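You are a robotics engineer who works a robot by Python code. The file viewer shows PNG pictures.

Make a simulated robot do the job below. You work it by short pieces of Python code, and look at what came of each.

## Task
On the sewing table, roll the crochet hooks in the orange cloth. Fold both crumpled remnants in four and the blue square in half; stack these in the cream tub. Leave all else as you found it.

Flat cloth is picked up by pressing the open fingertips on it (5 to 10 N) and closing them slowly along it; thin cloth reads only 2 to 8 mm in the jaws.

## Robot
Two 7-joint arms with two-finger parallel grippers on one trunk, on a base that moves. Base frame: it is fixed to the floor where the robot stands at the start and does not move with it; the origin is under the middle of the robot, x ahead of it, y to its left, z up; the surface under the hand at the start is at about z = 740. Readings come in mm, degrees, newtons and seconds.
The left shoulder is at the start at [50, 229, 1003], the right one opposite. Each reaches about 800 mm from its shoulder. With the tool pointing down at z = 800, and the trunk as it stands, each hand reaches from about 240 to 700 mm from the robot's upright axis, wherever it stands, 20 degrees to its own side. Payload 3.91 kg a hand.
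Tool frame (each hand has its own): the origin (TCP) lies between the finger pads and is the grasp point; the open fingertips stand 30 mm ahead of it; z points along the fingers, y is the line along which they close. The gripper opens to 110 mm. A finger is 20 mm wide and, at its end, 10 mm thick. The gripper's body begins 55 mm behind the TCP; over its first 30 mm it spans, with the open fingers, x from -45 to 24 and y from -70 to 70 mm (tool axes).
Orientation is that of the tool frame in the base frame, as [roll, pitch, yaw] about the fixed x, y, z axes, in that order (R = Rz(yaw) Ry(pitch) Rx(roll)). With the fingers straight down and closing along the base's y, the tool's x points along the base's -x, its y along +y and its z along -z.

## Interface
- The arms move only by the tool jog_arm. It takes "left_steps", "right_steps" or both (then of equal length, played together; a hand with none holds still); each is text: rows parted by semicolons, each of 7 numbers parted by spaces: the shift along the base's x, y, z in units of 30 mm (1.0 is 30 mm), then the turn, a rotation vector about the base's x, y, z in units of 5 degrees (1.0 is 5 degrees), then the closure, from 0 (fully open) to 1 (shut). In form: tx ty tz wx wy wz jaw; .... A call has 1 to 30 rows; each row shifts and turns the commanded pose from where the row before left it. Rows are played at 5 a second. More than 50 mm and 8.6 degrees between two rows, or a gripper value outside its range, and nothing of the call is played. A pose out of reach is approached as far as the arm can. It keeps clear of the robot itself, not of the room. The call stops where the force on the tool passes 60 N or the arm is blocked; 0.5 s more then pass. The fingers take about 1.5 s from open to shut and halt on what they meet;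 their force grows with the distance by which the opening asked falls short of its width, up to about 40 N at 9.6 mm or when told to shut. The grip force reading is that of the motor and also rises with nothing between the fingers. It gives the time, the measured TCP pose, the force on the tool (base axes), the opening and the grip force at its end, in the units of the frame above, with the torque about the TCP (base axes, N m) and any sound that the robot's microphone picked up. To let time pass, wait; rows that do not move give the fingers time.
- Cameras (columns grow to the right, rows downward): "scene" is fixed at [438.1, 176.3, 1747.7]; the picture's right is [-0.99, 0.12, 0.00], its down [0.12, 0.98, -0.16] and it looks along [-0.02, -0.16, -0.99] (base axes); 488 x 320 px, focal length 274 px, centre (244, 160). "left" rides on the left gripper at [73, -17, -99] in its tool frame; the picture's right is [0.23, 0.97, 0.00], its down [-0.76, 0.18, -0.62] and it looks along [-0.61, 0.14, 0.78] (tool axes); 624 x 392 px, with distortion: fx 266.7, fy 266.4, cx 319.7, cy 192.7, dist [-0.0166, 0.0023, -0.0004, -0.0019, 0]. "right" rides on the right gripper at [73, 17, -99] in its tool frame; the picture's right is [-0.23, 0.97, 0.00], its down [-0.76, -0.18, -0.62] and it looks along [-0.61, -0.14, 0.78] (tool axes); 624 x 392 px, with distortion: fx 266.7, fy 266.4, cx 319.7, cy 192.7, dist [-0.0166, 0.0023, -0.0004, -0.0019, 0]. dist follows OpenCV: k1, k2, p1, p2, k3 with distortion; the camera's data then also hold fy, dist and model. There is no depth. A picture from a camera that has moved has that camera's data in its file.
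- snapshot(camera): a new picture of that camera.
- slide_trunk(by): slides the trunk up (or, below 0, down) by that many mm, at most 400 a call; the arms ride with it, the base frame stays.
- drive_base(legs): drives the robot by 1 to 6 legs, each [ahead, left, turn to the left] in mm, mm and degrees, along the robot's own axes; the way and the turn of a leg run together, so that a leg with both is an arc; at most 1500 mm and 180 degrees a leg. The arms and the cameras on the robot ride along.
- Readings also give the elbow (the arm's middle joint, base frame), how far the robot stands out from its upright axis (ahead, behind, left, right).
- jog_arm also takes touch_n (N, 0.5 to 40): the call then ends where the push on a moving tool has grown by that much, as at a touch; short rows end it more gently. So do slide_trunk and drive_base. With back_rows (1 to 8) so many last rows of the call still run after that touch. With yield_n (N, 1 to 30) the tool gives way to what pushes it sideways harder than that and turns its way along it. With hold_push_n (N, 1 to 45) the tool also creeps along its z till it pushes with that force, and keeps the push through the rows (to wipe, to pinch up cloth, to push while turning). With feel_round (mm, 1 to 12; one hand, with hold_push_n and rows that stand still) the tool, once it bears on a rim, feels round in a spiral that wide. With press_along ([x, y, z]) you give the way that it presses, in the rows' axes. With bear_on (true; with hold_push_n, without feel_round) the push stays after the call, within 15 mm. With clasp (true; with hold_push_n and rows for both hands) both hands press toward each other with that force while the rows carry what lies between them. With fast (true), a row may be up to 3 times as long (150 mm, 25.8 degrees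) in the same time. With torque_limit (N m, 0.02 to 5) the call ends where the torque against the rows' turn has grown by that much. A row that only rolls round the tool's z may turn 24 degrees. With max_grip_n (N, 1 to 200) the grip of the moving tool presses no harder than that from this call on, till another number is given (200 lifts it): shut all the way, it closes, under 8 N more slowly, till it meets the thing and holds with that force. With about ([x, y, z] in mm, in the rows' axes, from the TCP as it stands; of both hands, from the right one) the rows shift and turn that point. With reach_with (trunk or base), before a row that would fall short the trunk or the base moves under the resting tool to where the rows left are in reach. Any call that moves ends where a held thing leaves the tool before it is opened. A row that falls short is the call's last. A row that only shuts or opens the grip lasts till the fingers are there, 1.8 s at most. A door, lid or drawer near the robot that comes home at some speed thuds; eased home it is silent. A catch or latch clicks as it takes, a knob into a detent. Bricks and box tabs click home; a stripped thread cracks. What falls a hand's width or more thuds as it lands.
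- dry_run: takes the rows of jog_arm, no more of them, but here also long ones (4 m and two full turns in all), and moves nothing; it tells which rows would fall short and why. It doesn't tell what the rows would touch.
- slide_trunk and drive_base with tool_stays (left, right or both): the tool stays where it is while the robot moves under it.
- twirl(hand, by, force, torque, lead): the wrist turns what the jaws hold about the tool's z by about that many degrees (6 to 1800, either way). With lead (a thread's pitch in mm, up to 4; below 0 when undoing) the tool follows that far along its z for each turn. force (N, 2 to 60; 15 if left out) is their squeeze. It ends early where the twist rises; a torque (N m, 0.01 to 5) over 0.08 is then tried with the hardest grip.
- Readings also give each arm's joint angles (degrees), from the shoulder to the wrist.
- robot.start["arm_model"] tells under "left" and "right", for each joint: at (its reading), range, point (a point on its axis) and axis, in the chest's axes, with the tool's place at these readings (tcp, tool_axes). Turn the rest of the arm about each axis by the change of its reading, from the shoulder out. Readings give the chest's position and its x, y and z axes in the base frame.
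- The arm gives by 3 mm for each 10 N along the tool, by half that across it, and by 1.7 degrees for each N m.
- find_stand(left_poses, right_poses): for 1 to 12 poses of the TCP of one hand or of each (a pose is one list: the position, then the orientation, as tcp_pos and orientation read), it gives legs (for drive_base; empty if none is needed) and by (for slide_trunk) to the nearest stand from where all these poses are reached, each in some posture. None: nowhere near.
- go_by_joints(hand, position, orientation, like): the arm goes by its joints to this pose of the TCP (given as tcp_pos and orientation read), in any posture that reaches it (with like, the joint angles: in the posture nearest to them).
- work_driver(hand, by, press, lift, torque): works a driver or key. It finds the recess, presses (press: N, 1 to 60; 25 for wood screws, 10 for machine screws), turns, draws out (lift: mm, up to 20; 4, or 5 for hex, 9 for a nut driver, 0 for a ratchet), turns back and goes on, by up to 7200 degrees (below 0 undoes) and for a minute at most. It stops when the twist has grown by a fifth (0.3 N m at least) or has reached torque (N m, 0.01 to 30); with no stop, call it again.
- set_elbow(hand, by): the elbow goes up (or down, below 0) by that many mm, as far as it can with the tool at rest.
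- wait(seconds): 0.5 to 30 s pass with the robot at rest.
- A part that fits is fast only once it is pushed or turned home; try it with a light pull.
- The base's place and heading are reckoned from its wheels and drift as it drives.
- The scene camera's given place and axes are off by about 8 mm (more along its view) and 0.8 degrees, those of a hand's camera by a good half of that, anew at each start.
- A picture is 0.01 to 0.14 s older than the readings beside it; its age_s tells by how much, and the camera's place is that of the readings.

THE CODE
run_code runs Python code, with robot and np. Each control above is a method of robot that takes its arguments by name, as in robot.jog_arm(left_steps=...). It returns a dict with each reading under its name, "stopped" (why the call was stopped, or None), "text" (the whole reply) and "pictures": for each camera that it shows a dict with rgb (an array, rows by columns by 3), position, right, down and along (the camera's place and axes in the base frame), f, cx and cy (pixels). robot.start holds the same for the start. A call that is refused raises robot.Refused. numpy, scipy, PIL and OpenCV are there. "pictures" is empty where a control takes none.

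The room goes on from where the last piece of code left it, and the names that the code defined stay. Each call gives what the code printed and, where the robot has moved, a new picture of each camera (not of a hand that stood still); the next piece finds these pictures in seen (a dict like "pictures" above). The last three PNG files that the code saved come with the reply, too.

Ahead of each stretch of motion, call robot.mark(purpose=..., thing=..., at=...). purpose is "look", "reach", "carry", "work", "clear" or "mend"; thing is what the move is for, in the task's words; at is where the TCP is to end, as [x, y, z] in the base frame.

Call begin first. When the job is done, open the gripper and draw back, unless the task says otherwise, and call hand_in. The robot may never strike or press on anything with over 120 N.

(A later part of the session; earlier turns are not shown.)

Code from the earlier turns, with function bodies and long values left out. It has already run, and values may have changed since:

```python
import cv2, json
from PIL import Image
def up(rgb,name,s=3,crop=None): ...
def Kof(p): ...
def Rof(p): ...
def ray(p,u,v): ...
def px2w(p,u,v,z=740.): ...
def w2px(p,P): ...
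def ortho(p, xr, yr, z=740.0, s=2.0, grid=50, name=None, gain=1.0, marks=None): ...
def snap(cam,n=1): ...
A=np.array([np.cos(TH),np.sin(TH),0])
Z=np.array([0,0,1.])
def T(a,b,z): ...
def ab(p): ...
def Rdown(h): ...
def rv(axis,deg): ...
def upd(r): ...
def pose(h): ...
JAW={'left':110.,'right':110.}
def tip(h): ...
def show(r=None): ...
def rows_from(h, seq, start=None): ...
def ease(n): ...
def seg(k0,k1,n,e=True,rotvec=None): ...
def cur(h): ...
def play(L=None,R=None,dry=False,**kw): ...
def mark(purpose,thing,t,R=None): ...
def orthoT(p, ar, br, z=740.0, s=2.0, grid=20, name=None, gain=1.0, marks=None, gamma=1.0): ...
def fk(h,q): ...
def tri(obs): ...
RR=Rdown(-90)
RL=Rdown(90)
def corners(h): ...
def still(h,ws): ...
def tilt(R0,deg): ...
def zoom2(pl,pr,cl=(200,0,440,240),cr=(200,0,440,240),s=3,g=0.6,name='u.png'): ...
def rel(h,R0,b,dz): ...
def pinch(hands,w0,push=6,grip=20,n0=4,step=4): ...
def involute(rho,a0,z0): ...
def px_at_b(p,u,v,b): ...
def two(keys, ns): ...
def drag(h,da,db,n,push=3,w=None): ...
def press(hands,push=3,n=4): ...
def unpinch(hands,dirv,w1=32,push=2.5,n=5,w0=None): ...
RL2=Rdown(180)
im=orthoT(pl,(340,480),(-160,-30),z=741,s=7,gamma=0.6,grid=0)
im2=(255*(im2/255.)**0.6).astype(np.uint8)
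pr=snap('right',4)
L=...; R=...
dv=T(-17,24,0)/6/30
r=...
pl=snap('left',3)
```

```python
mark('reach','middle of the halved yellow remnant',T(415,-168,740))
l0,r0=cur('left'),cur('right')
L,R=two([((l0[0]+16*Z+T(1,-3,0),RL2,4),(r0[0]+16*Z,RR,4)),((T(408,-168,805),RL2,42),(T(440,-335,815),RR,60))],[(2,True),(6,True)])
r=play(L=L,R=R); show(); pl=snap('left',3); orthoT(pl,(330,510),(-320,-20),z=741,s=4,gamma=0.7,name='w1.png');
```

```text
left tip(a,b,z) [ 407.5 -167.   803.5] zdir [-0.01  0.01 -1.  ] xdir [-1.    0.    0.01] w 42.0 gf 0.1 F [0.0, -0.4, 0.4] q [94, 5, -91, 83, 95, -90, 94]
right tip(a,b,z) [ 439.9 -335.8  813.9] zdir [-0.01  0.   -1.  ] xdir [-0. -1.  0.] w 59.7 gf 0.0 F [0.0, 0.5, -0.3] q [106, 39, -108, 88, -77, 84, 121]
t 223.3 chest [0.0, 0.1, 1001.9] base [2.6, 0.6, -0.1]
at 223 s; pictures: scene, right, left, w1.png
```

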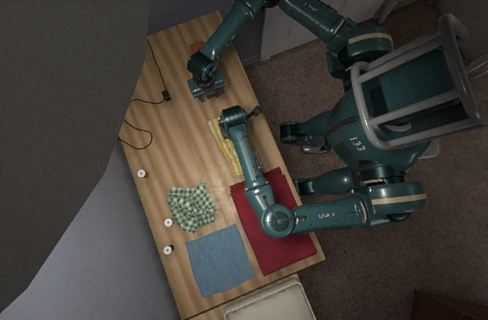

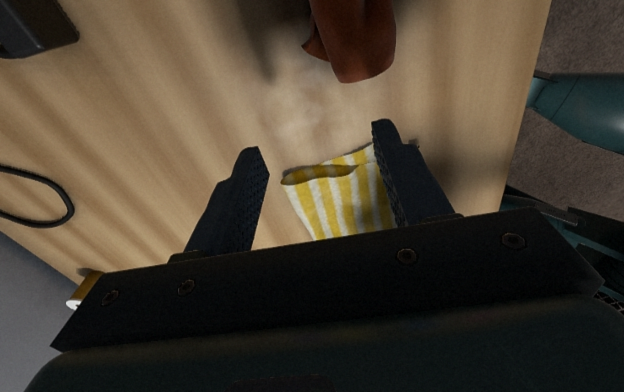

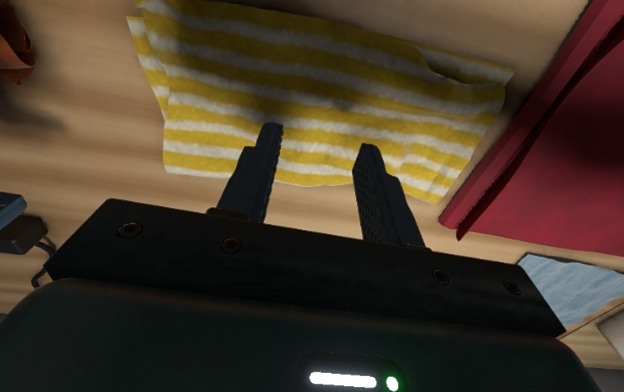

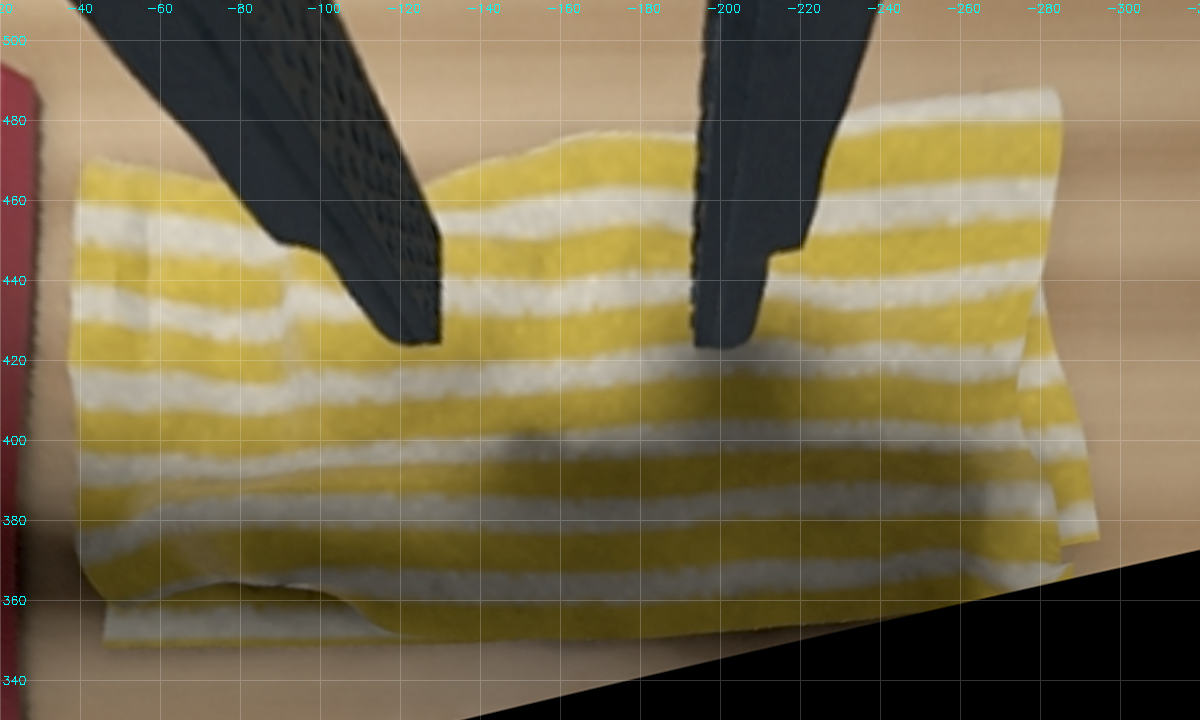

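```python
RLm=Rdown(183)
r=play(L=seg(cur('left'),(T(412,-165,744),RLm,40),4))
r=pinch(['left'],40,push=8,grip=25)
pl=snap('left',2); up((255*(pl['rgb']/255.)**0.6).astype(np.uint8),'w1.png',2.5,(60,0,560,260))
```

```text
pressed {'left': 8.8} {'left': array([ 412.6, -165.1,  739.6])}
left tip(a,b,z) [ 412.7 -165.5  739.6] zdir [ 0.   -0.01 -1.  ] xdir [-1.   -0.05 -0.  ] w 1.7 gf 26.2 F [1.3, 0.5, 8.6] q [89, 6, -96, 84, 89, -83, 97]
right tip(a,b,z) [ 439.6 -335.3  813.9] zdir [-0.01 -0.   -1.  ] xdir [-0. -1.  0.] w 59.7 gf 0.0 F [-0.2, 0.2, -0.4] q [106, 39, -108, 88, -77, 84, 121]
t 230.0 chest [-0.2, 0.0, 1000.3] base [2.6, 0.6, -0.1]
at 230 s; pictures: scene, left, w1.png
```

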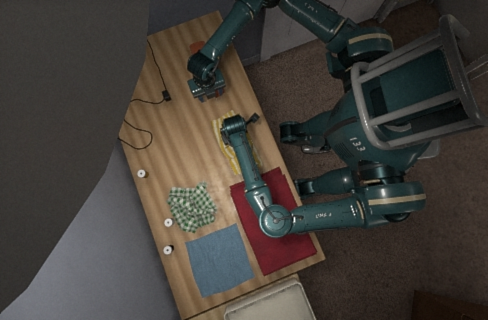

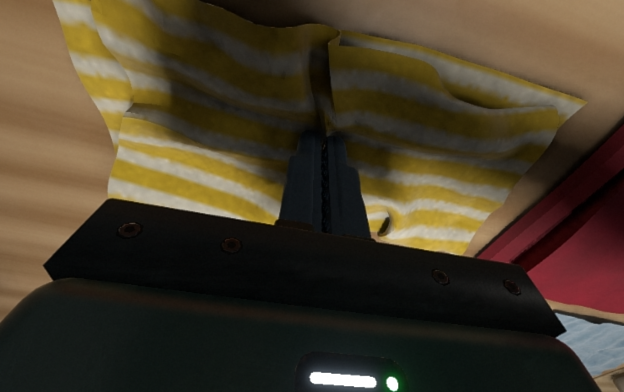

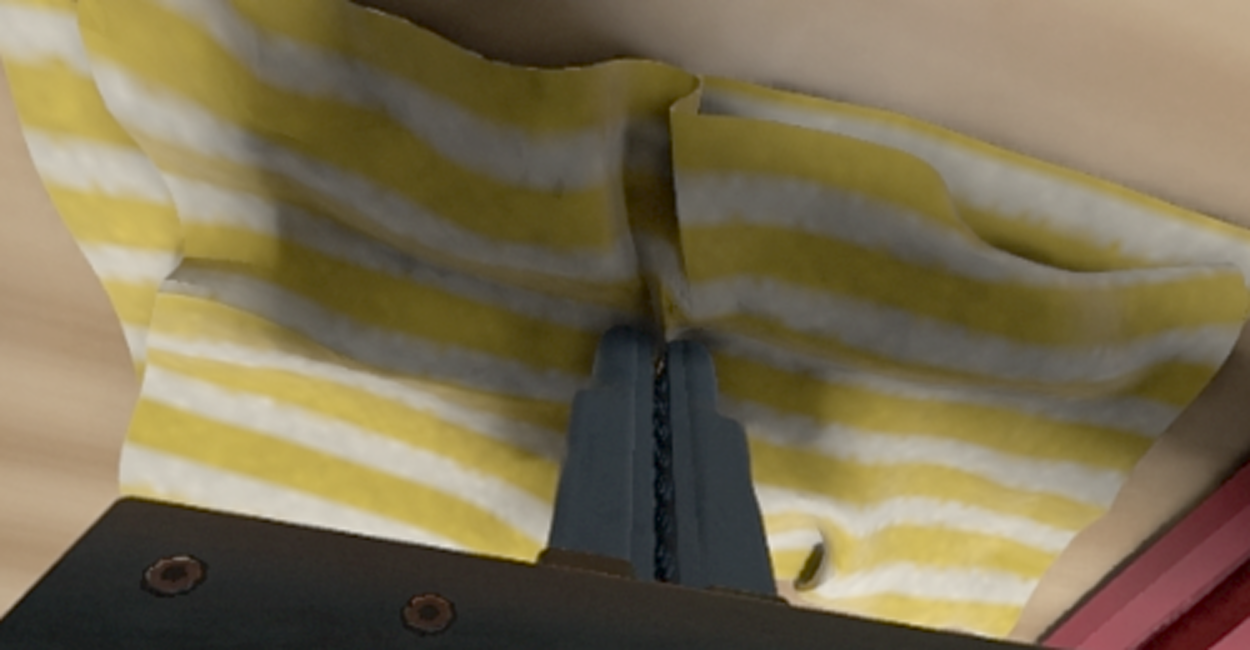

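```python
orthoT(pl,(330,510),(-320,-20),z=741,s=4,gamma=0.6,name='w1.png');
orthoT(snap('right',3),(330,510),(-360,-180),z=735,s=4,gamma=0.7,name='w2.png');
```

```text
at 230 s; pictures: w1.png, w2.png
```

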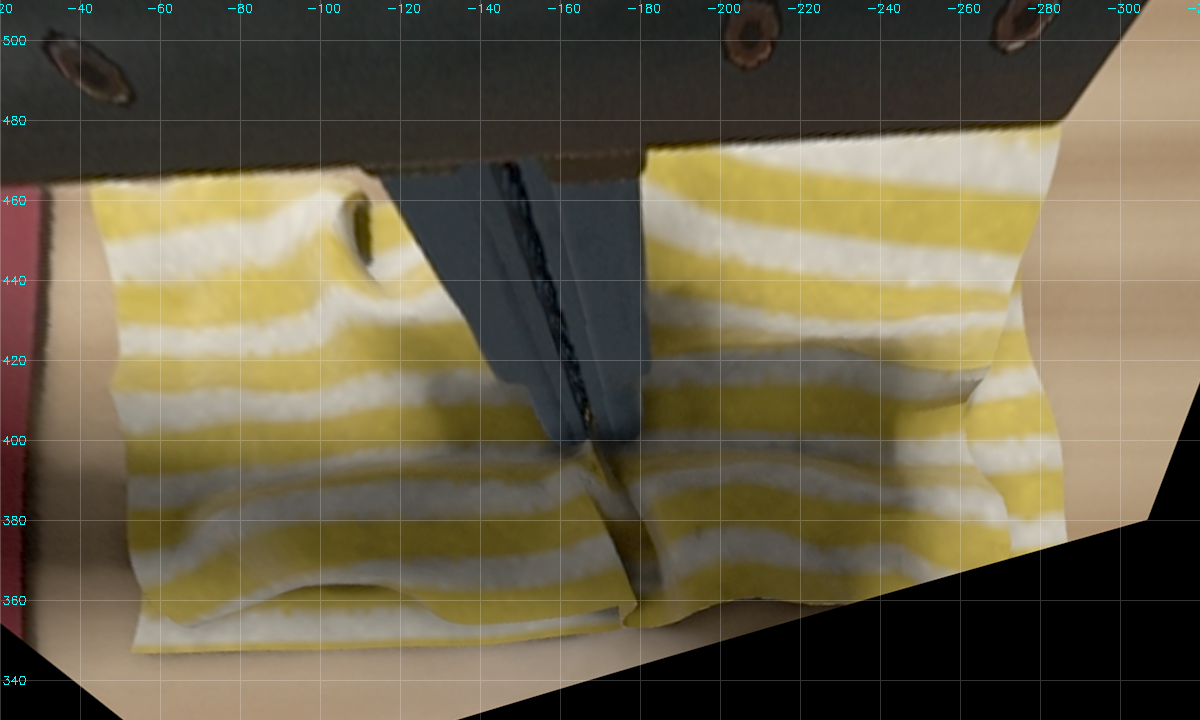

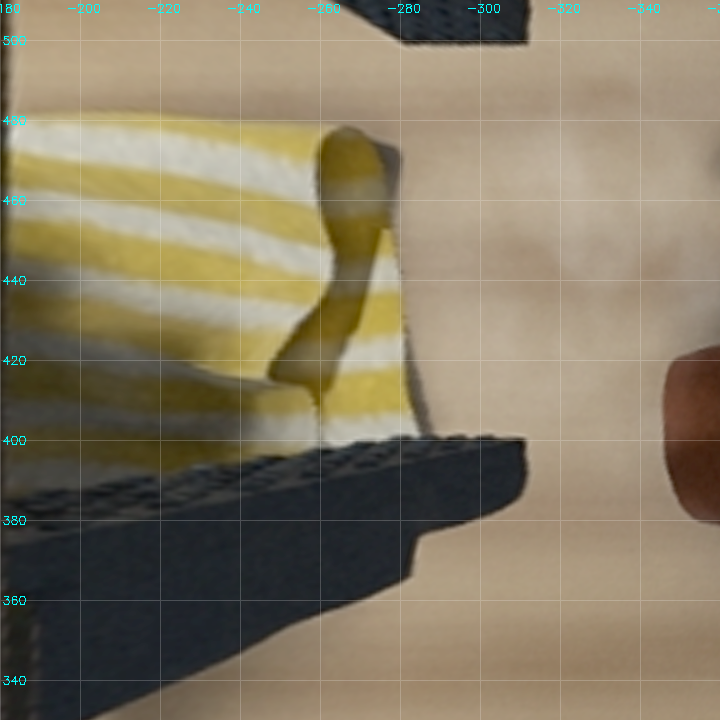

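```python
mark('work','fold the yellow remnant in four',T(412,-165,880))
r=play(L=seg(cur('left'),(T(412,-165,780),RLm,0),4)); show()
pl=snap('left',2); up((255*(pl['rgb']/255.)**0.6).astype(np.uint8),'w1.png',2.5,(60,0,560,260))
```

```text
left tip(a,b,z) [ 411.8 -164.5  776.5] zdir [-0.    0.01 -1.  ] xdir [-1.   -0.05  0.  ] w 1.7 gf 25.4 F [0.2, 0.0, 0.1] q [92, 5, -93, 84, 92, -88, 96]
right tip(a,b,z) [ 439.8 -335.5  813.6] zdir [-0.01 -0.   -1.  ] xdir [-0. -1.  0.] w 59.7 gf 0.0 F [-0.1, 0.2, -0.3] q [106, 39, -108, 88, -77, 84, 121]
t 231.3 chest [0.1, -0.1, 1000.3] base [2.6, 0.6, -0.1]
at 231 s; pictures: scene, left, w1.png
```

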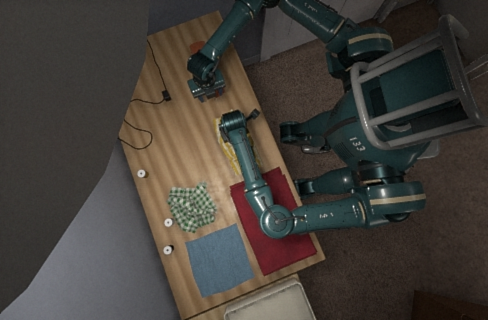

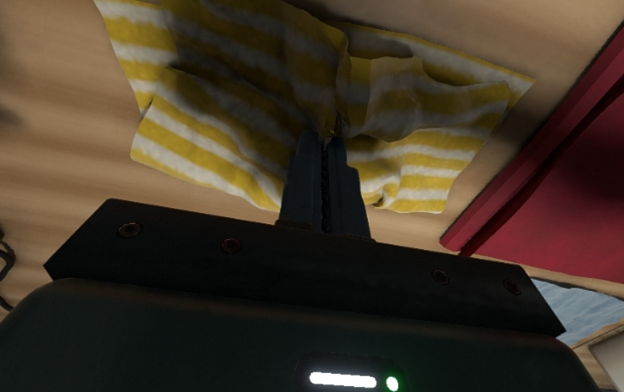

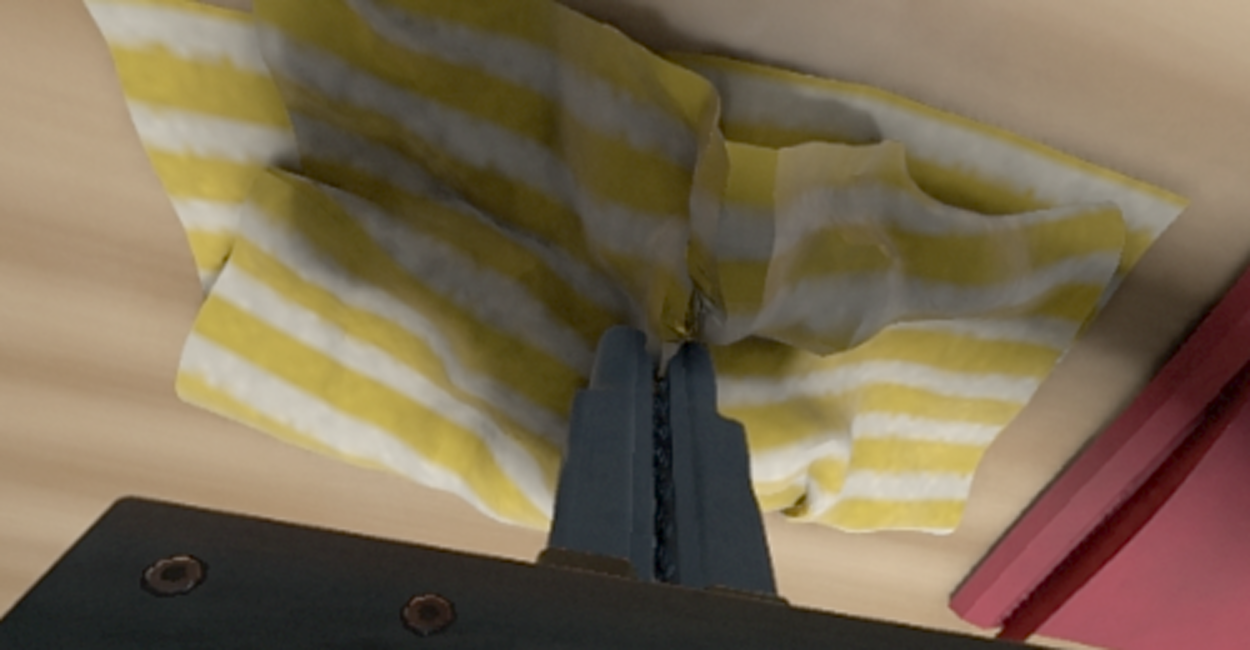

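```python
mark('mend','middle of the halved yellow remnant',T(414,-165,740))
r=play(L=seg(cur('left'),(T(414,-165,742),RLm,0),4)); r=press(['left'],6,4); show(r)
r=upd(robot.jog_arm(left_steps=still('left',[12,20,28,36,44,52,60,68]))); JAW['left']=68; show(r)
pl=snap('left',2); orthoT(pl,(330,510),(-320,-20),z=741,s=4,gamma=0.6,name='w1.png');
```

```text
left tip(a,b,z) [ 413.5 -164.4  739.4] zdir [-0.  0. -1.] xdir [-1.   -0.05  0.  ] w 1.7 gf 25.7 F [-0.5, 0.5, 6.6] q [88, 5, -95, 83, 89, -84, 96]
right tip(a,b,z) [ 439.6 -335.3  813.7] zdir [-0.01 -0.   -1.  ] xdir [-0. -1.  0.] w 59.7 gf 0.0 F [-0.1, 0.3, -0.3] q [106, 39, -108, 88, -77, 84, 121]
t 233.4 chest [-0.3, 0.0, 1000.4] base [2.6, 0.6, -0.1]
left tip(a,b,z) [ 414.2 -164.1  739.9] zdir [-0. -0. -1.] xdir [-1.   -0.05  0.  ] w 68.1 gf 0.1 F [0.2, -0.2, 0.9] q [88, 6, -95, 83, 89, -84, 96]
right tip(a,b,z) [ 439.7 -335.4  813.6] zdir [-0.01 -0.   -1.  ] xdir [-0. -1.  0.] w 59.7 gf 0.0 F [-0.2, 0.2, -0.3] q [106, 39, -108, 88, -77, 84, 121]
t 251.0 chest [0.1, -0.1, 1000.3] base [2.6, 0.6, -0.1]
at 251 s; pictures: scene, left, w1.png
```

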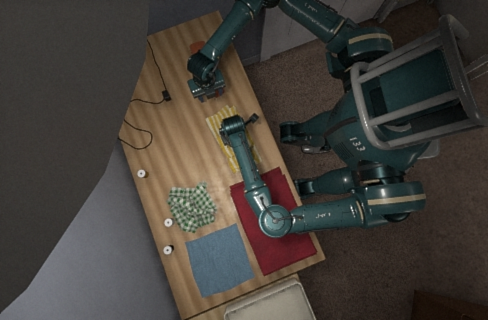

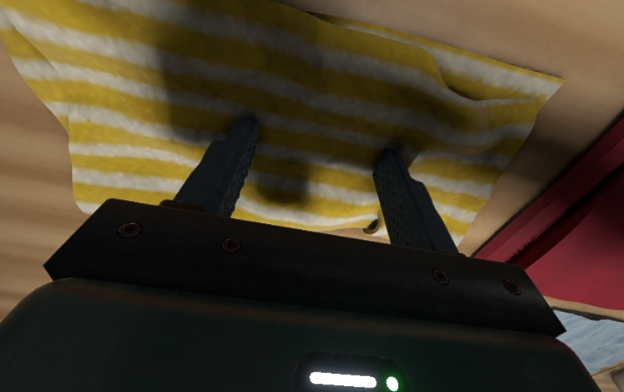

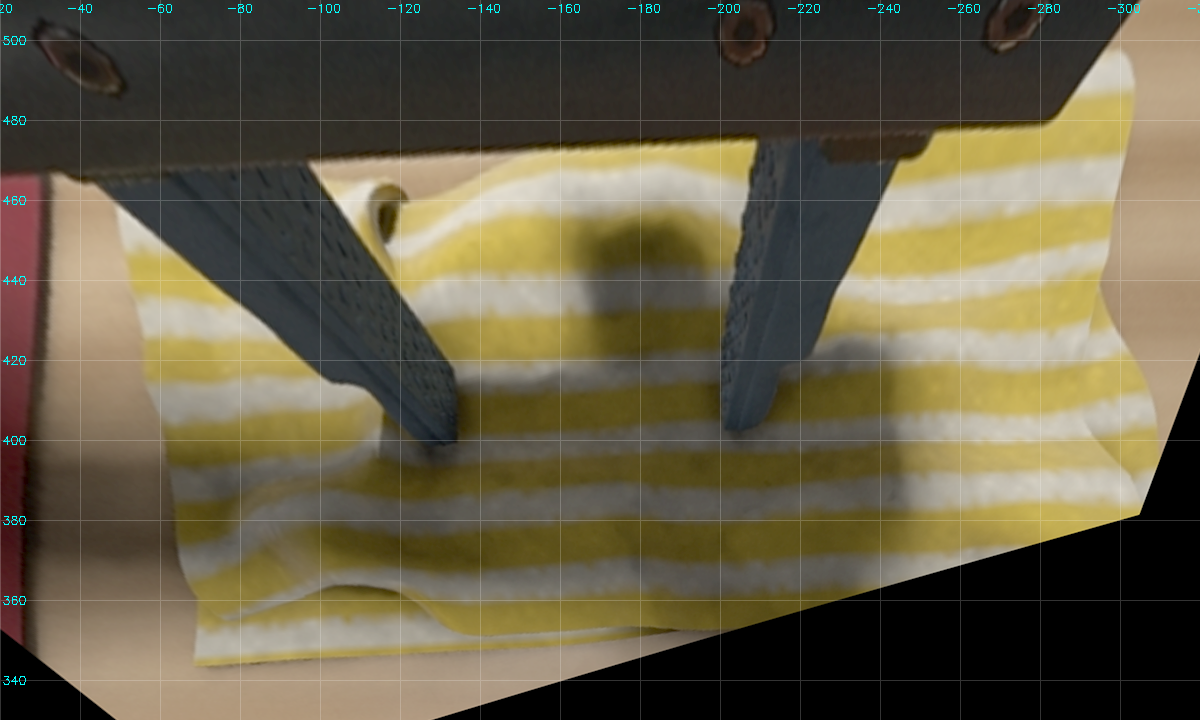

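```python
RLm=Rdown(184)
k0=cur('left')
r=play(L=[(k0[0]+8*Z,k0[1],68),(T(418,-175,750),RLm,70),(T(421,-182,747),RLm,70),(T(421,-182,743),RLm,70)])
r=pinch(['left'],70,push=10,grip=25,step=5)
pl=snap('left',2); orthoT(pl,(330,510),(-320,-20),z=741,s=4,gamma=0.6,name='w1.png');
```

```text
pressed {'left': 10.7} {'left': array([ 420.2, -182.8,  739.3])}
left tip(a,b,z) [ 420.5 -184.2  739.5] zdir [ 0. -0. -1.] xdir [-1.   -0.07 -0.  ] w 9.0 gf 23.6 F [1.9, -1.7, 9.6] q [88, 2, -94, 77, 88, -85, 95]
right tip(a,b,z) [ 439.5 -335.4  813.8] zdir [-0.01 -0.   -1.  ] xdir [-0. -1.  0.] w 59.7 gf 0.0 F [0.1, 0.5, -0.2] q [106, 39, -108, 88, -77, 84, 121]
t 263.7 chest [-0.5, 0.1, 1000.5] base [2.6, 0.6, -0.1]
at 264 s; pictures: scene, left, w1.png
```

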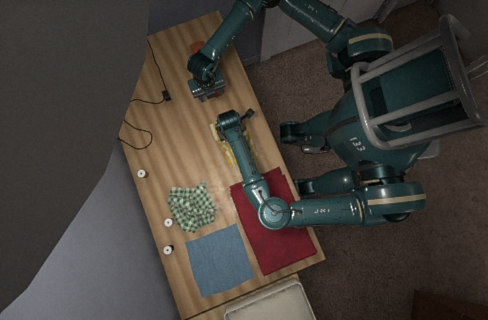

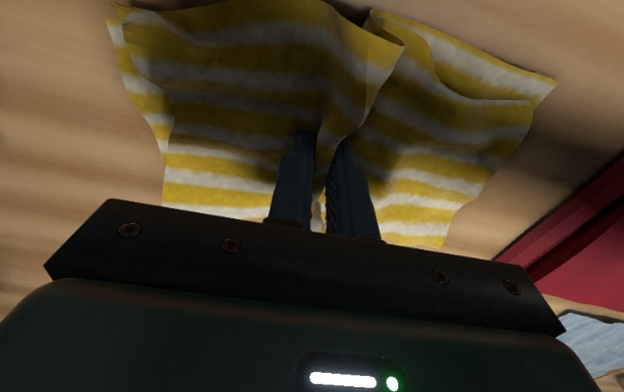

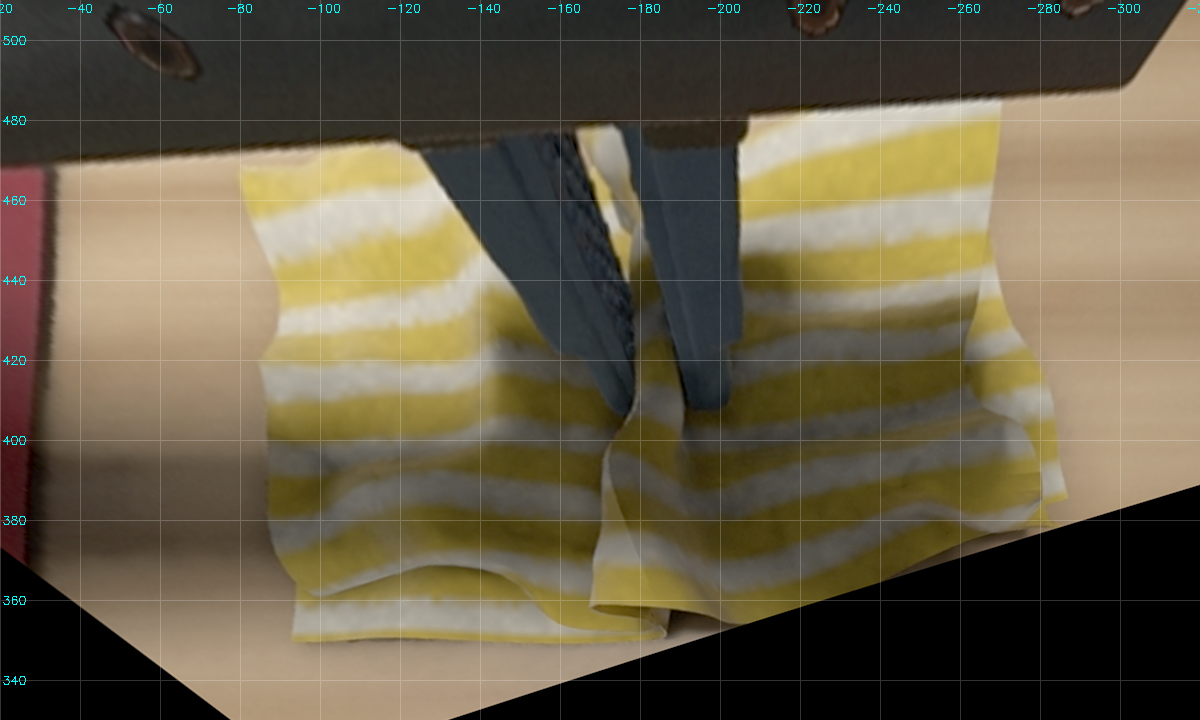

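```python
mark('work','fold the yellow remnant in four',T(420,-175,885))
r=play(L=seg(cur('left'),(T(420,-183,795),RLm,0),5)); show()
pl=snap('left',2); up((255*(pl['rgb']/255.)**0.6).astype(np.uint8),'w1.png',2.5,(60,0,560,260))
```

```text
left tip(a,b,z) [ 419.8 -181.7  790.2] zdir [-0.  0. -1.] xdir [-1.   -0.07  0.  ] w 2.6 gf 24.1 F [0.0, -0.3, -0.2] q [92, 2, -90, 78, 92, -90, 95]
right tip(a,b,z) [ 439.8 -335.5  813.6] zdir [-0.01 -0.   -1.  ] xdir [-0. -1.  0.] w 59.7 gf 0.0 F [-0.5, 0.5, -0.2] q [106, 39, -108, 88, -77, 84, 121]
t 265.4 chest [0.1, 0.1, 1000.5] base [2.6, 0.6, -0.1]
at 265 s; pictures: scene, left, w1.png
```

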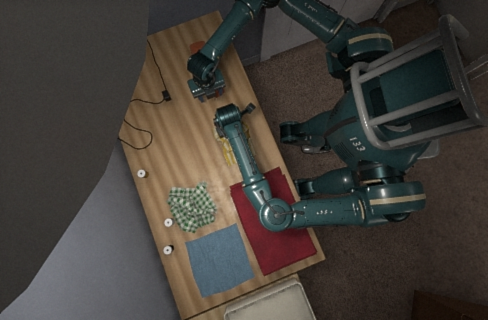

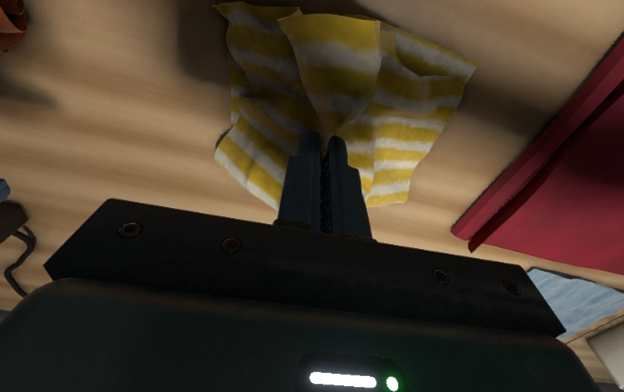

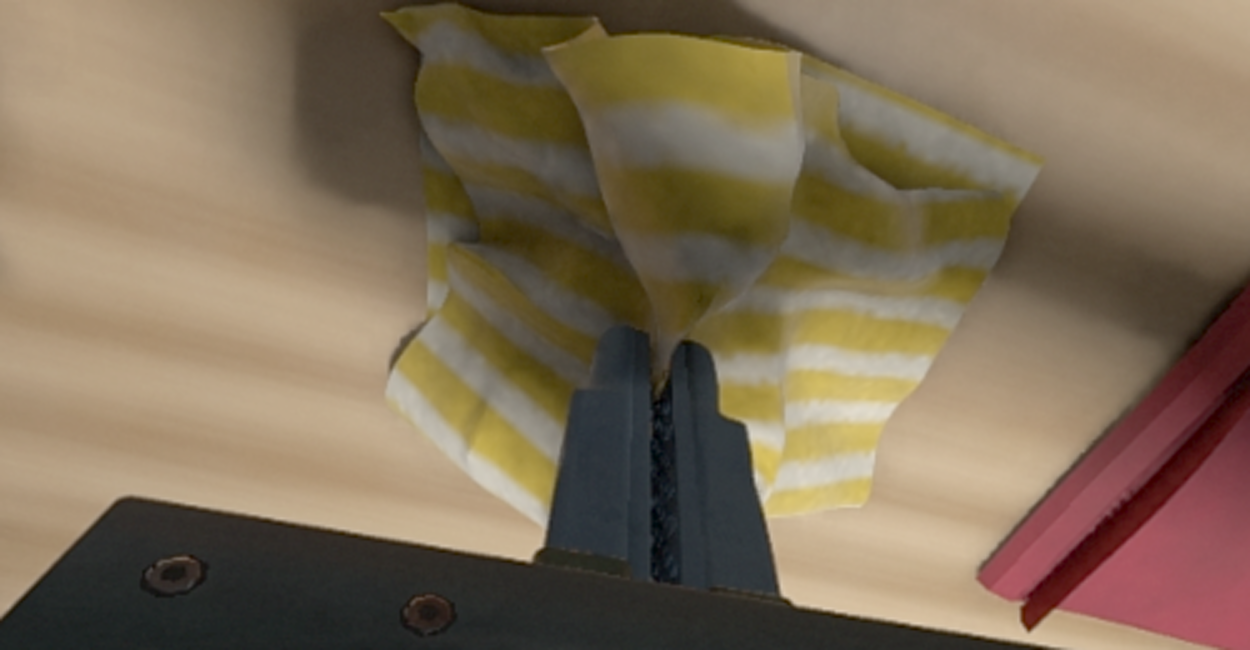

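```python
r=play(L=seg(cur('left'),(T(420,-180,852),RLm,0),5)); show()
pl=snap('left',2); up((255*(pl['rgb']/255.)**0.6).astype(np.uint8),'w1.png',2.5,(60,0,560,260))
g=(255*(snap('scene',4)['rgb']/255.)**0.7).astype(np.uint8); up(g,'s.png',9,(180,70,280,190))
```

```text
left tip(a,b,z) [ 419.4 -179.8  851.1] zdir [ 0.  0. -1.] xdir [-1.   -0.06 -0.  ] w 2.6 gf 24.2 F [0.3, -0.4, 0.0] q [98, 2, -87, 77, 96, -95, 94]
right tip(a,b,z) [ 439.8 -335.5  813.4] zdir [-0.01 -0.   -1.  ] xdir [-0. -1.  0.] w 59.7 gf 0.0 F [-0.4, 0.5, -0.3] q [106, 39, -108, 88, -77, 84, 121]
t 266.9 chest [0.1, 0.1, 1001.0] base [2.6, 0.6, -0.1]
at 267 s; pictures: scene, left, w1.png, s.png
```

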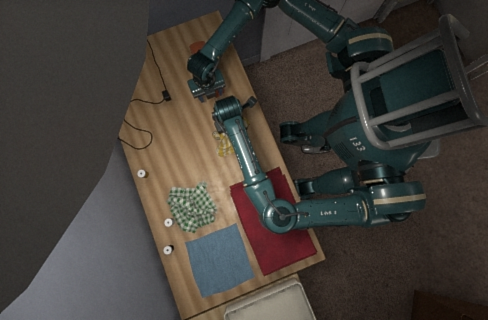

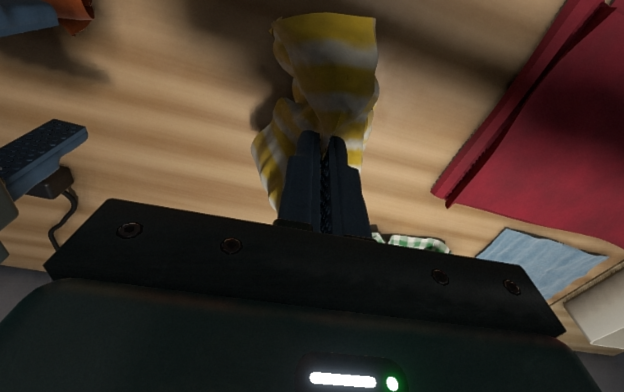

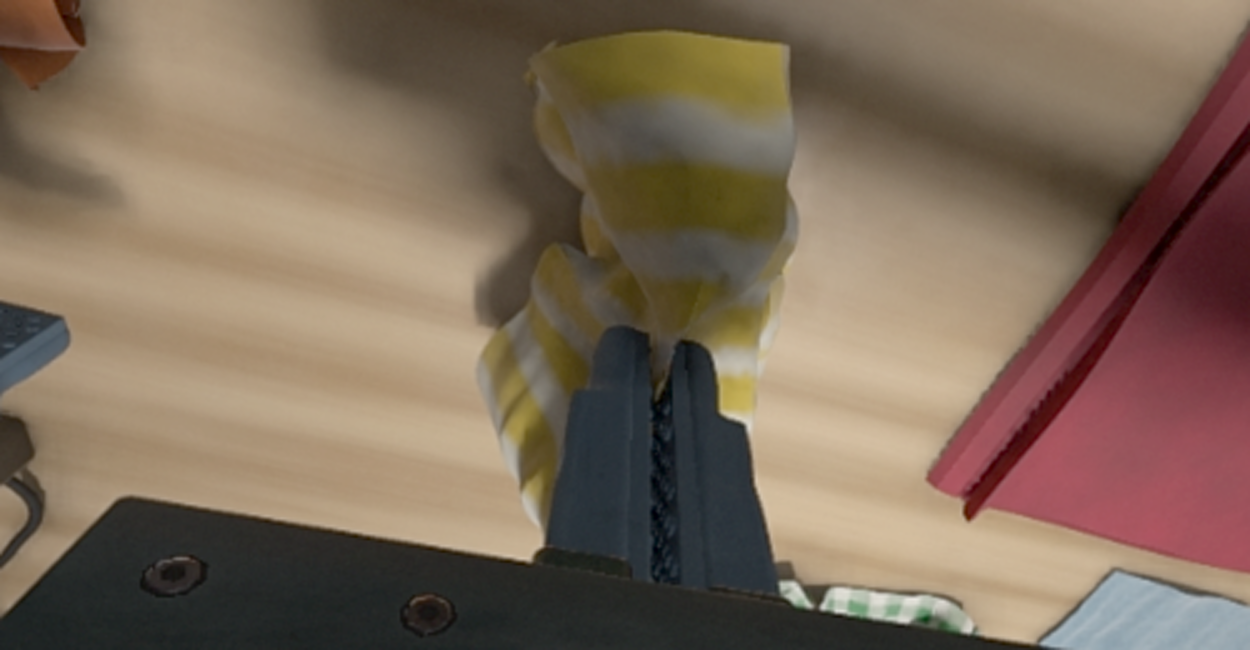

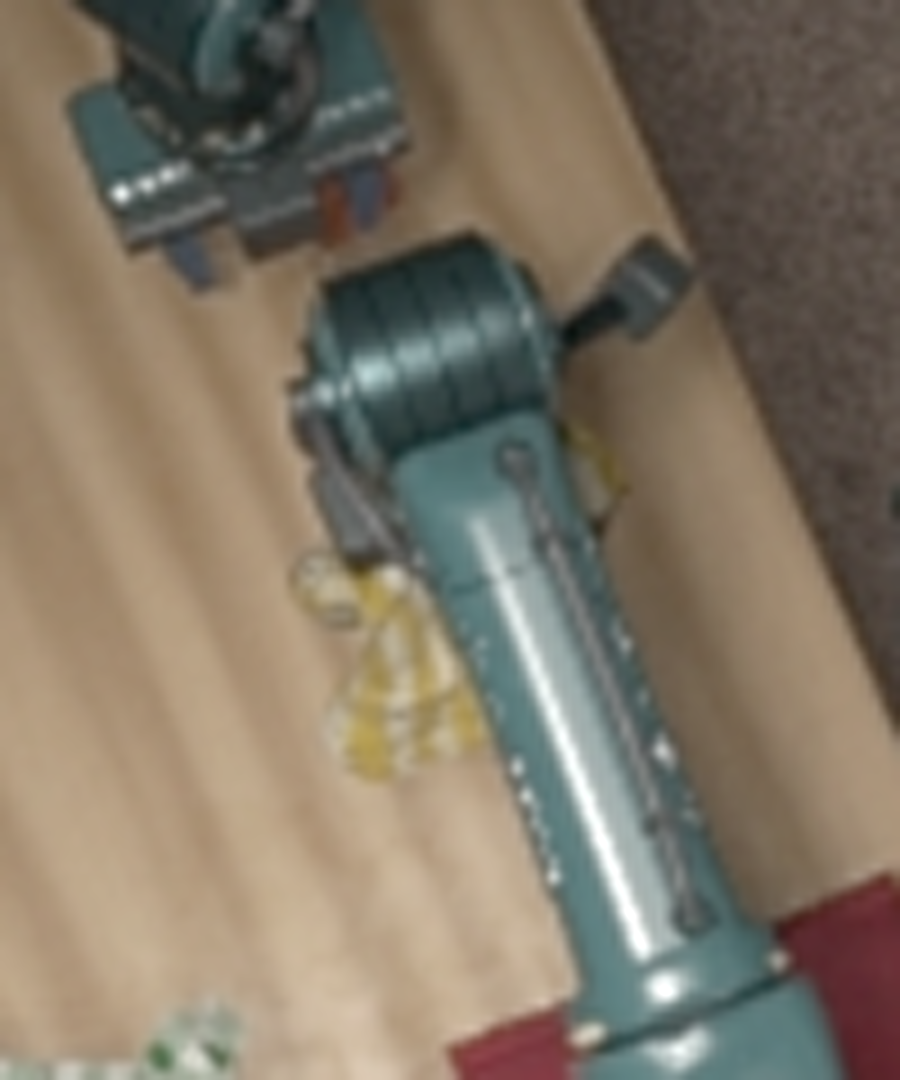

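```python
mark('carry','folded yellow remnant, to the back of the table',T(612,-172,748))
bY=-172
k0=cur('left'); k1=(T(700,bY,862),tilt(RL,42),0)
s1=seg(k0,k1,14); s2=seg(k0,k1,14,e=False)
L=[(a[0],b[1],0) for a,b in zip(s1,s2)]
for a,z,t in [(700,846,43),(695,830,44),(686,815,45),(674,800,46),(661,786,47),(648,773,48),(635,762,49),(622,755,50),(612,752,50)]:
    L.append((T(a,bY,z),tilt(RL,t),0))
d=play(L=L,dry=True)
if 'every row' in d['text']:
    r=play(L=L); show()
    pl=snap('left',2); up((255*(pl['rgb']/255.)**0.7).astype(np.uint8),'w1.png',2.5,(160,0,560,260))
    orthoT(snap('scene',4),(540,800),(-320,-40),z=745,s=3,name='s.png',gamma=0.8)
```

```text
every row is in reach
left tip(a,b,z) [ 611.7 -171.6  752.3] zdir [ 0.76 -0.   -0.65] xdir [-0.    1.   -0.01] w 2.6 gf 24.1 F [-0.1, -1.0, 0.6] q [94, -1, -117, 72, 50, -71, 16]
right tip(a,b,z) [ 439.8 -335.5  813.5] zdir [-0.01 -0.   -1.  ] xdir [-0. -1.  0.] w 59.7 gf 0.0 F [-0.2, 0.5, -0.1] q [106, 39, -108, 88, -77, 84, 121]
t 272.4 chest [0.1, 0.1, 1001.0] base [2.6, 0.6, -0.1]
at 272 s; pictures: scene, left, w1.png, s.png
```

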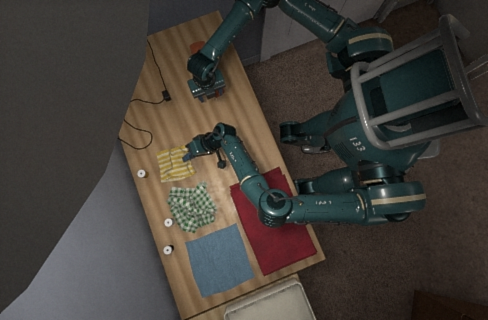

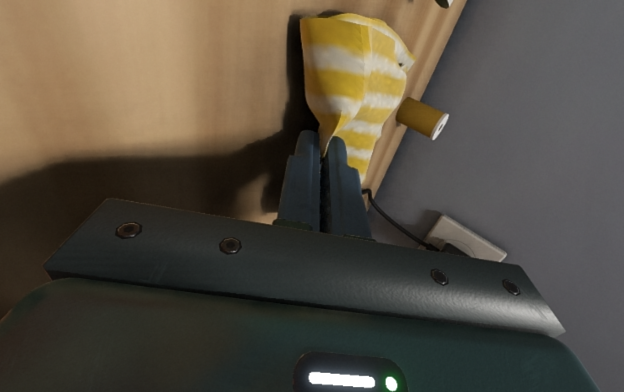

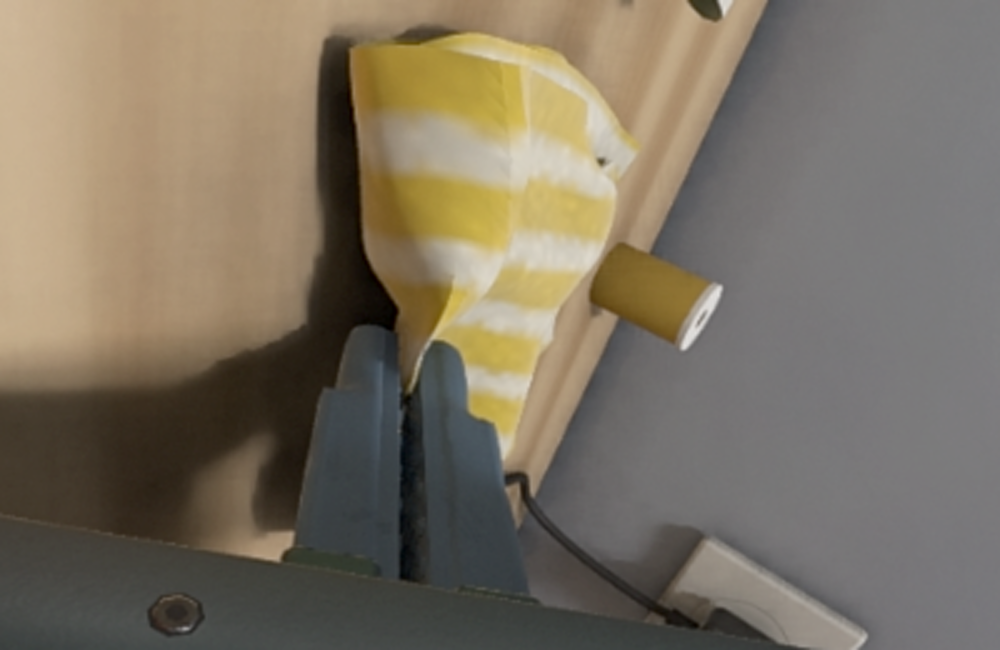

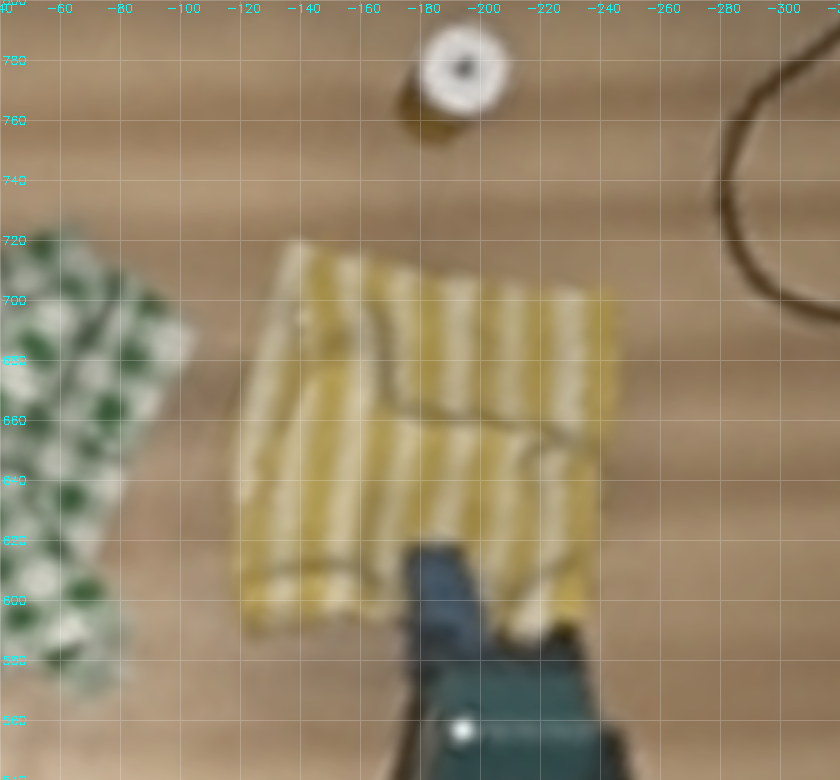

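```python
mark('clear','folded yellow remnant',T(600,-150,830))
t0=tip('left'); upv=A*np.cos(np.radians(50))+Z*np.sin(np.radians(50))
L=[(t0+upv*5,tilt(RL,50),14),(t0+upv*10-3*A,tilt(RL,50),26),(t0+upv*10-20*A+2*Z,tilt(RL,48),28),(t0+upv*10-38*A+14*Z,tilt(RL,43),34)]
L+=seg(L[-1],(T(610,-150,835),tilt(RL,15),90),6)
d=play(L=L,dry=True)
r=play(L=L); show()
pl=snap('left',3); orthoT(pl,(560,760),(-280,-80),z=745,s=4.5,gamma=0.8,name='w1.png')
orthoT(snap('scene',4),(540,800),(-320,-40),z=745,s=3,name='s.png',gamma=0.8);
```

```text
every row is in reach
left tip(a,b,z) [ 610.6 -150.4  834.8] zdir [ 0.26  0.01 -0.97] xdir [0.01 1.   0.01] w 89.6 gf 0.0 F [0.0, -0.9, 0.5] q [98, 0, -97, 48, 88, -84, -27]
right tip(a,b,z) [ 439.8 -335.5  813.5] zdir [-0.01 -0.   -1.  ] xdir [-0. -1.  0.] w 59.7 gf 0.2 F [-0.5, 0.6, -0.3] q [106, 39, -108, 88, -77, 84, 121]
t 274.8 chest [-0.1, -0.0, 999.2] base [2.6, 0.6, -0.1]
at 275 s; pictures: scene, left, w1.png, s.png
```

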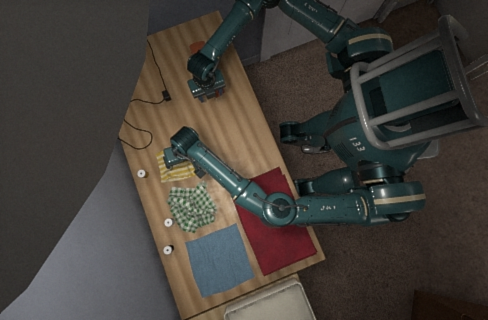

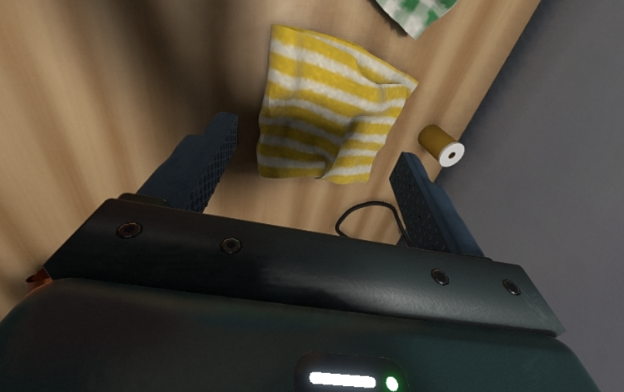

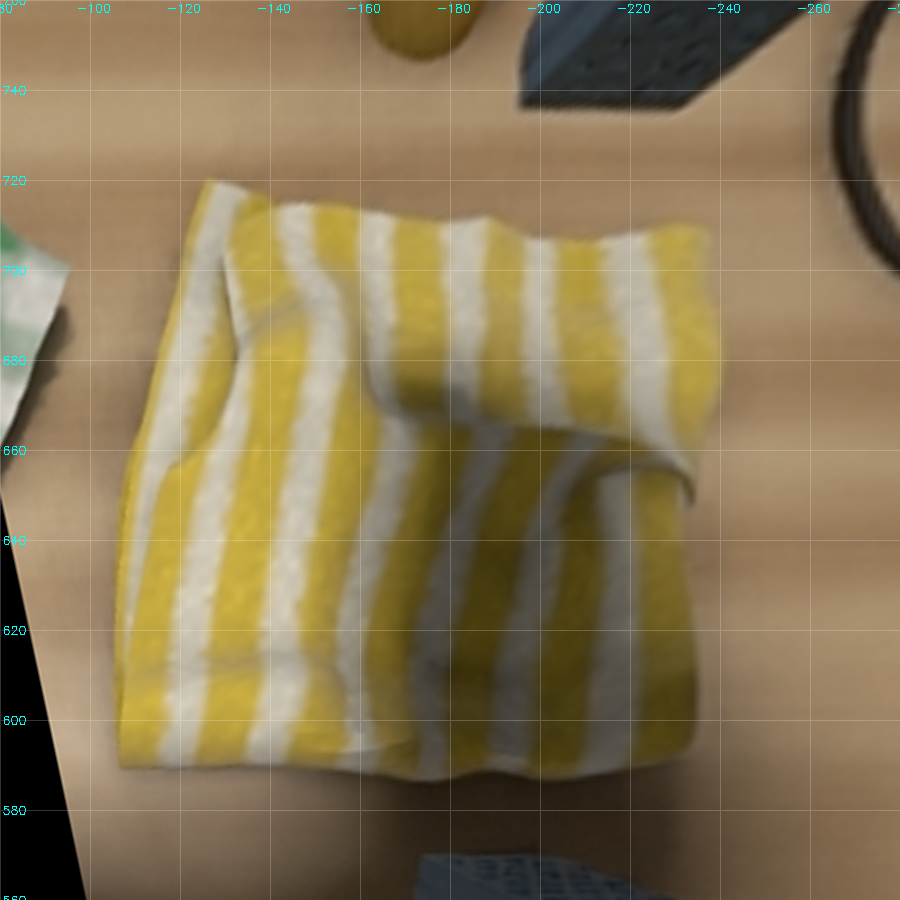

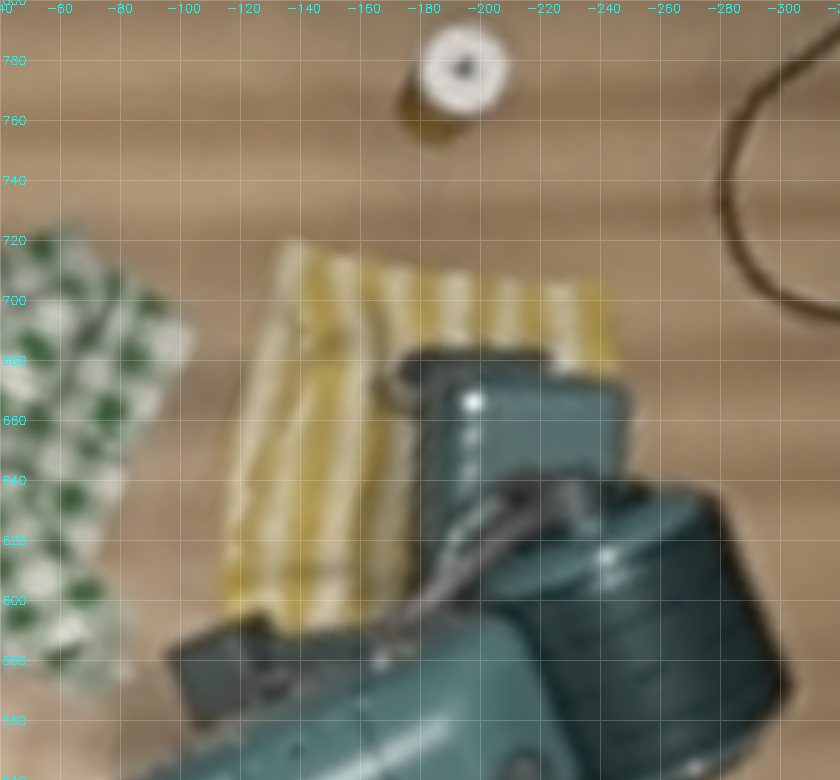

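```python
L7=snap('left',6)
up((255*(L7['rgb']/255.)**0.7).astype(np.uint8),'w1.png',6,(240,10,440,200))
```

```text
at 275 s; pictures: w1.png
```

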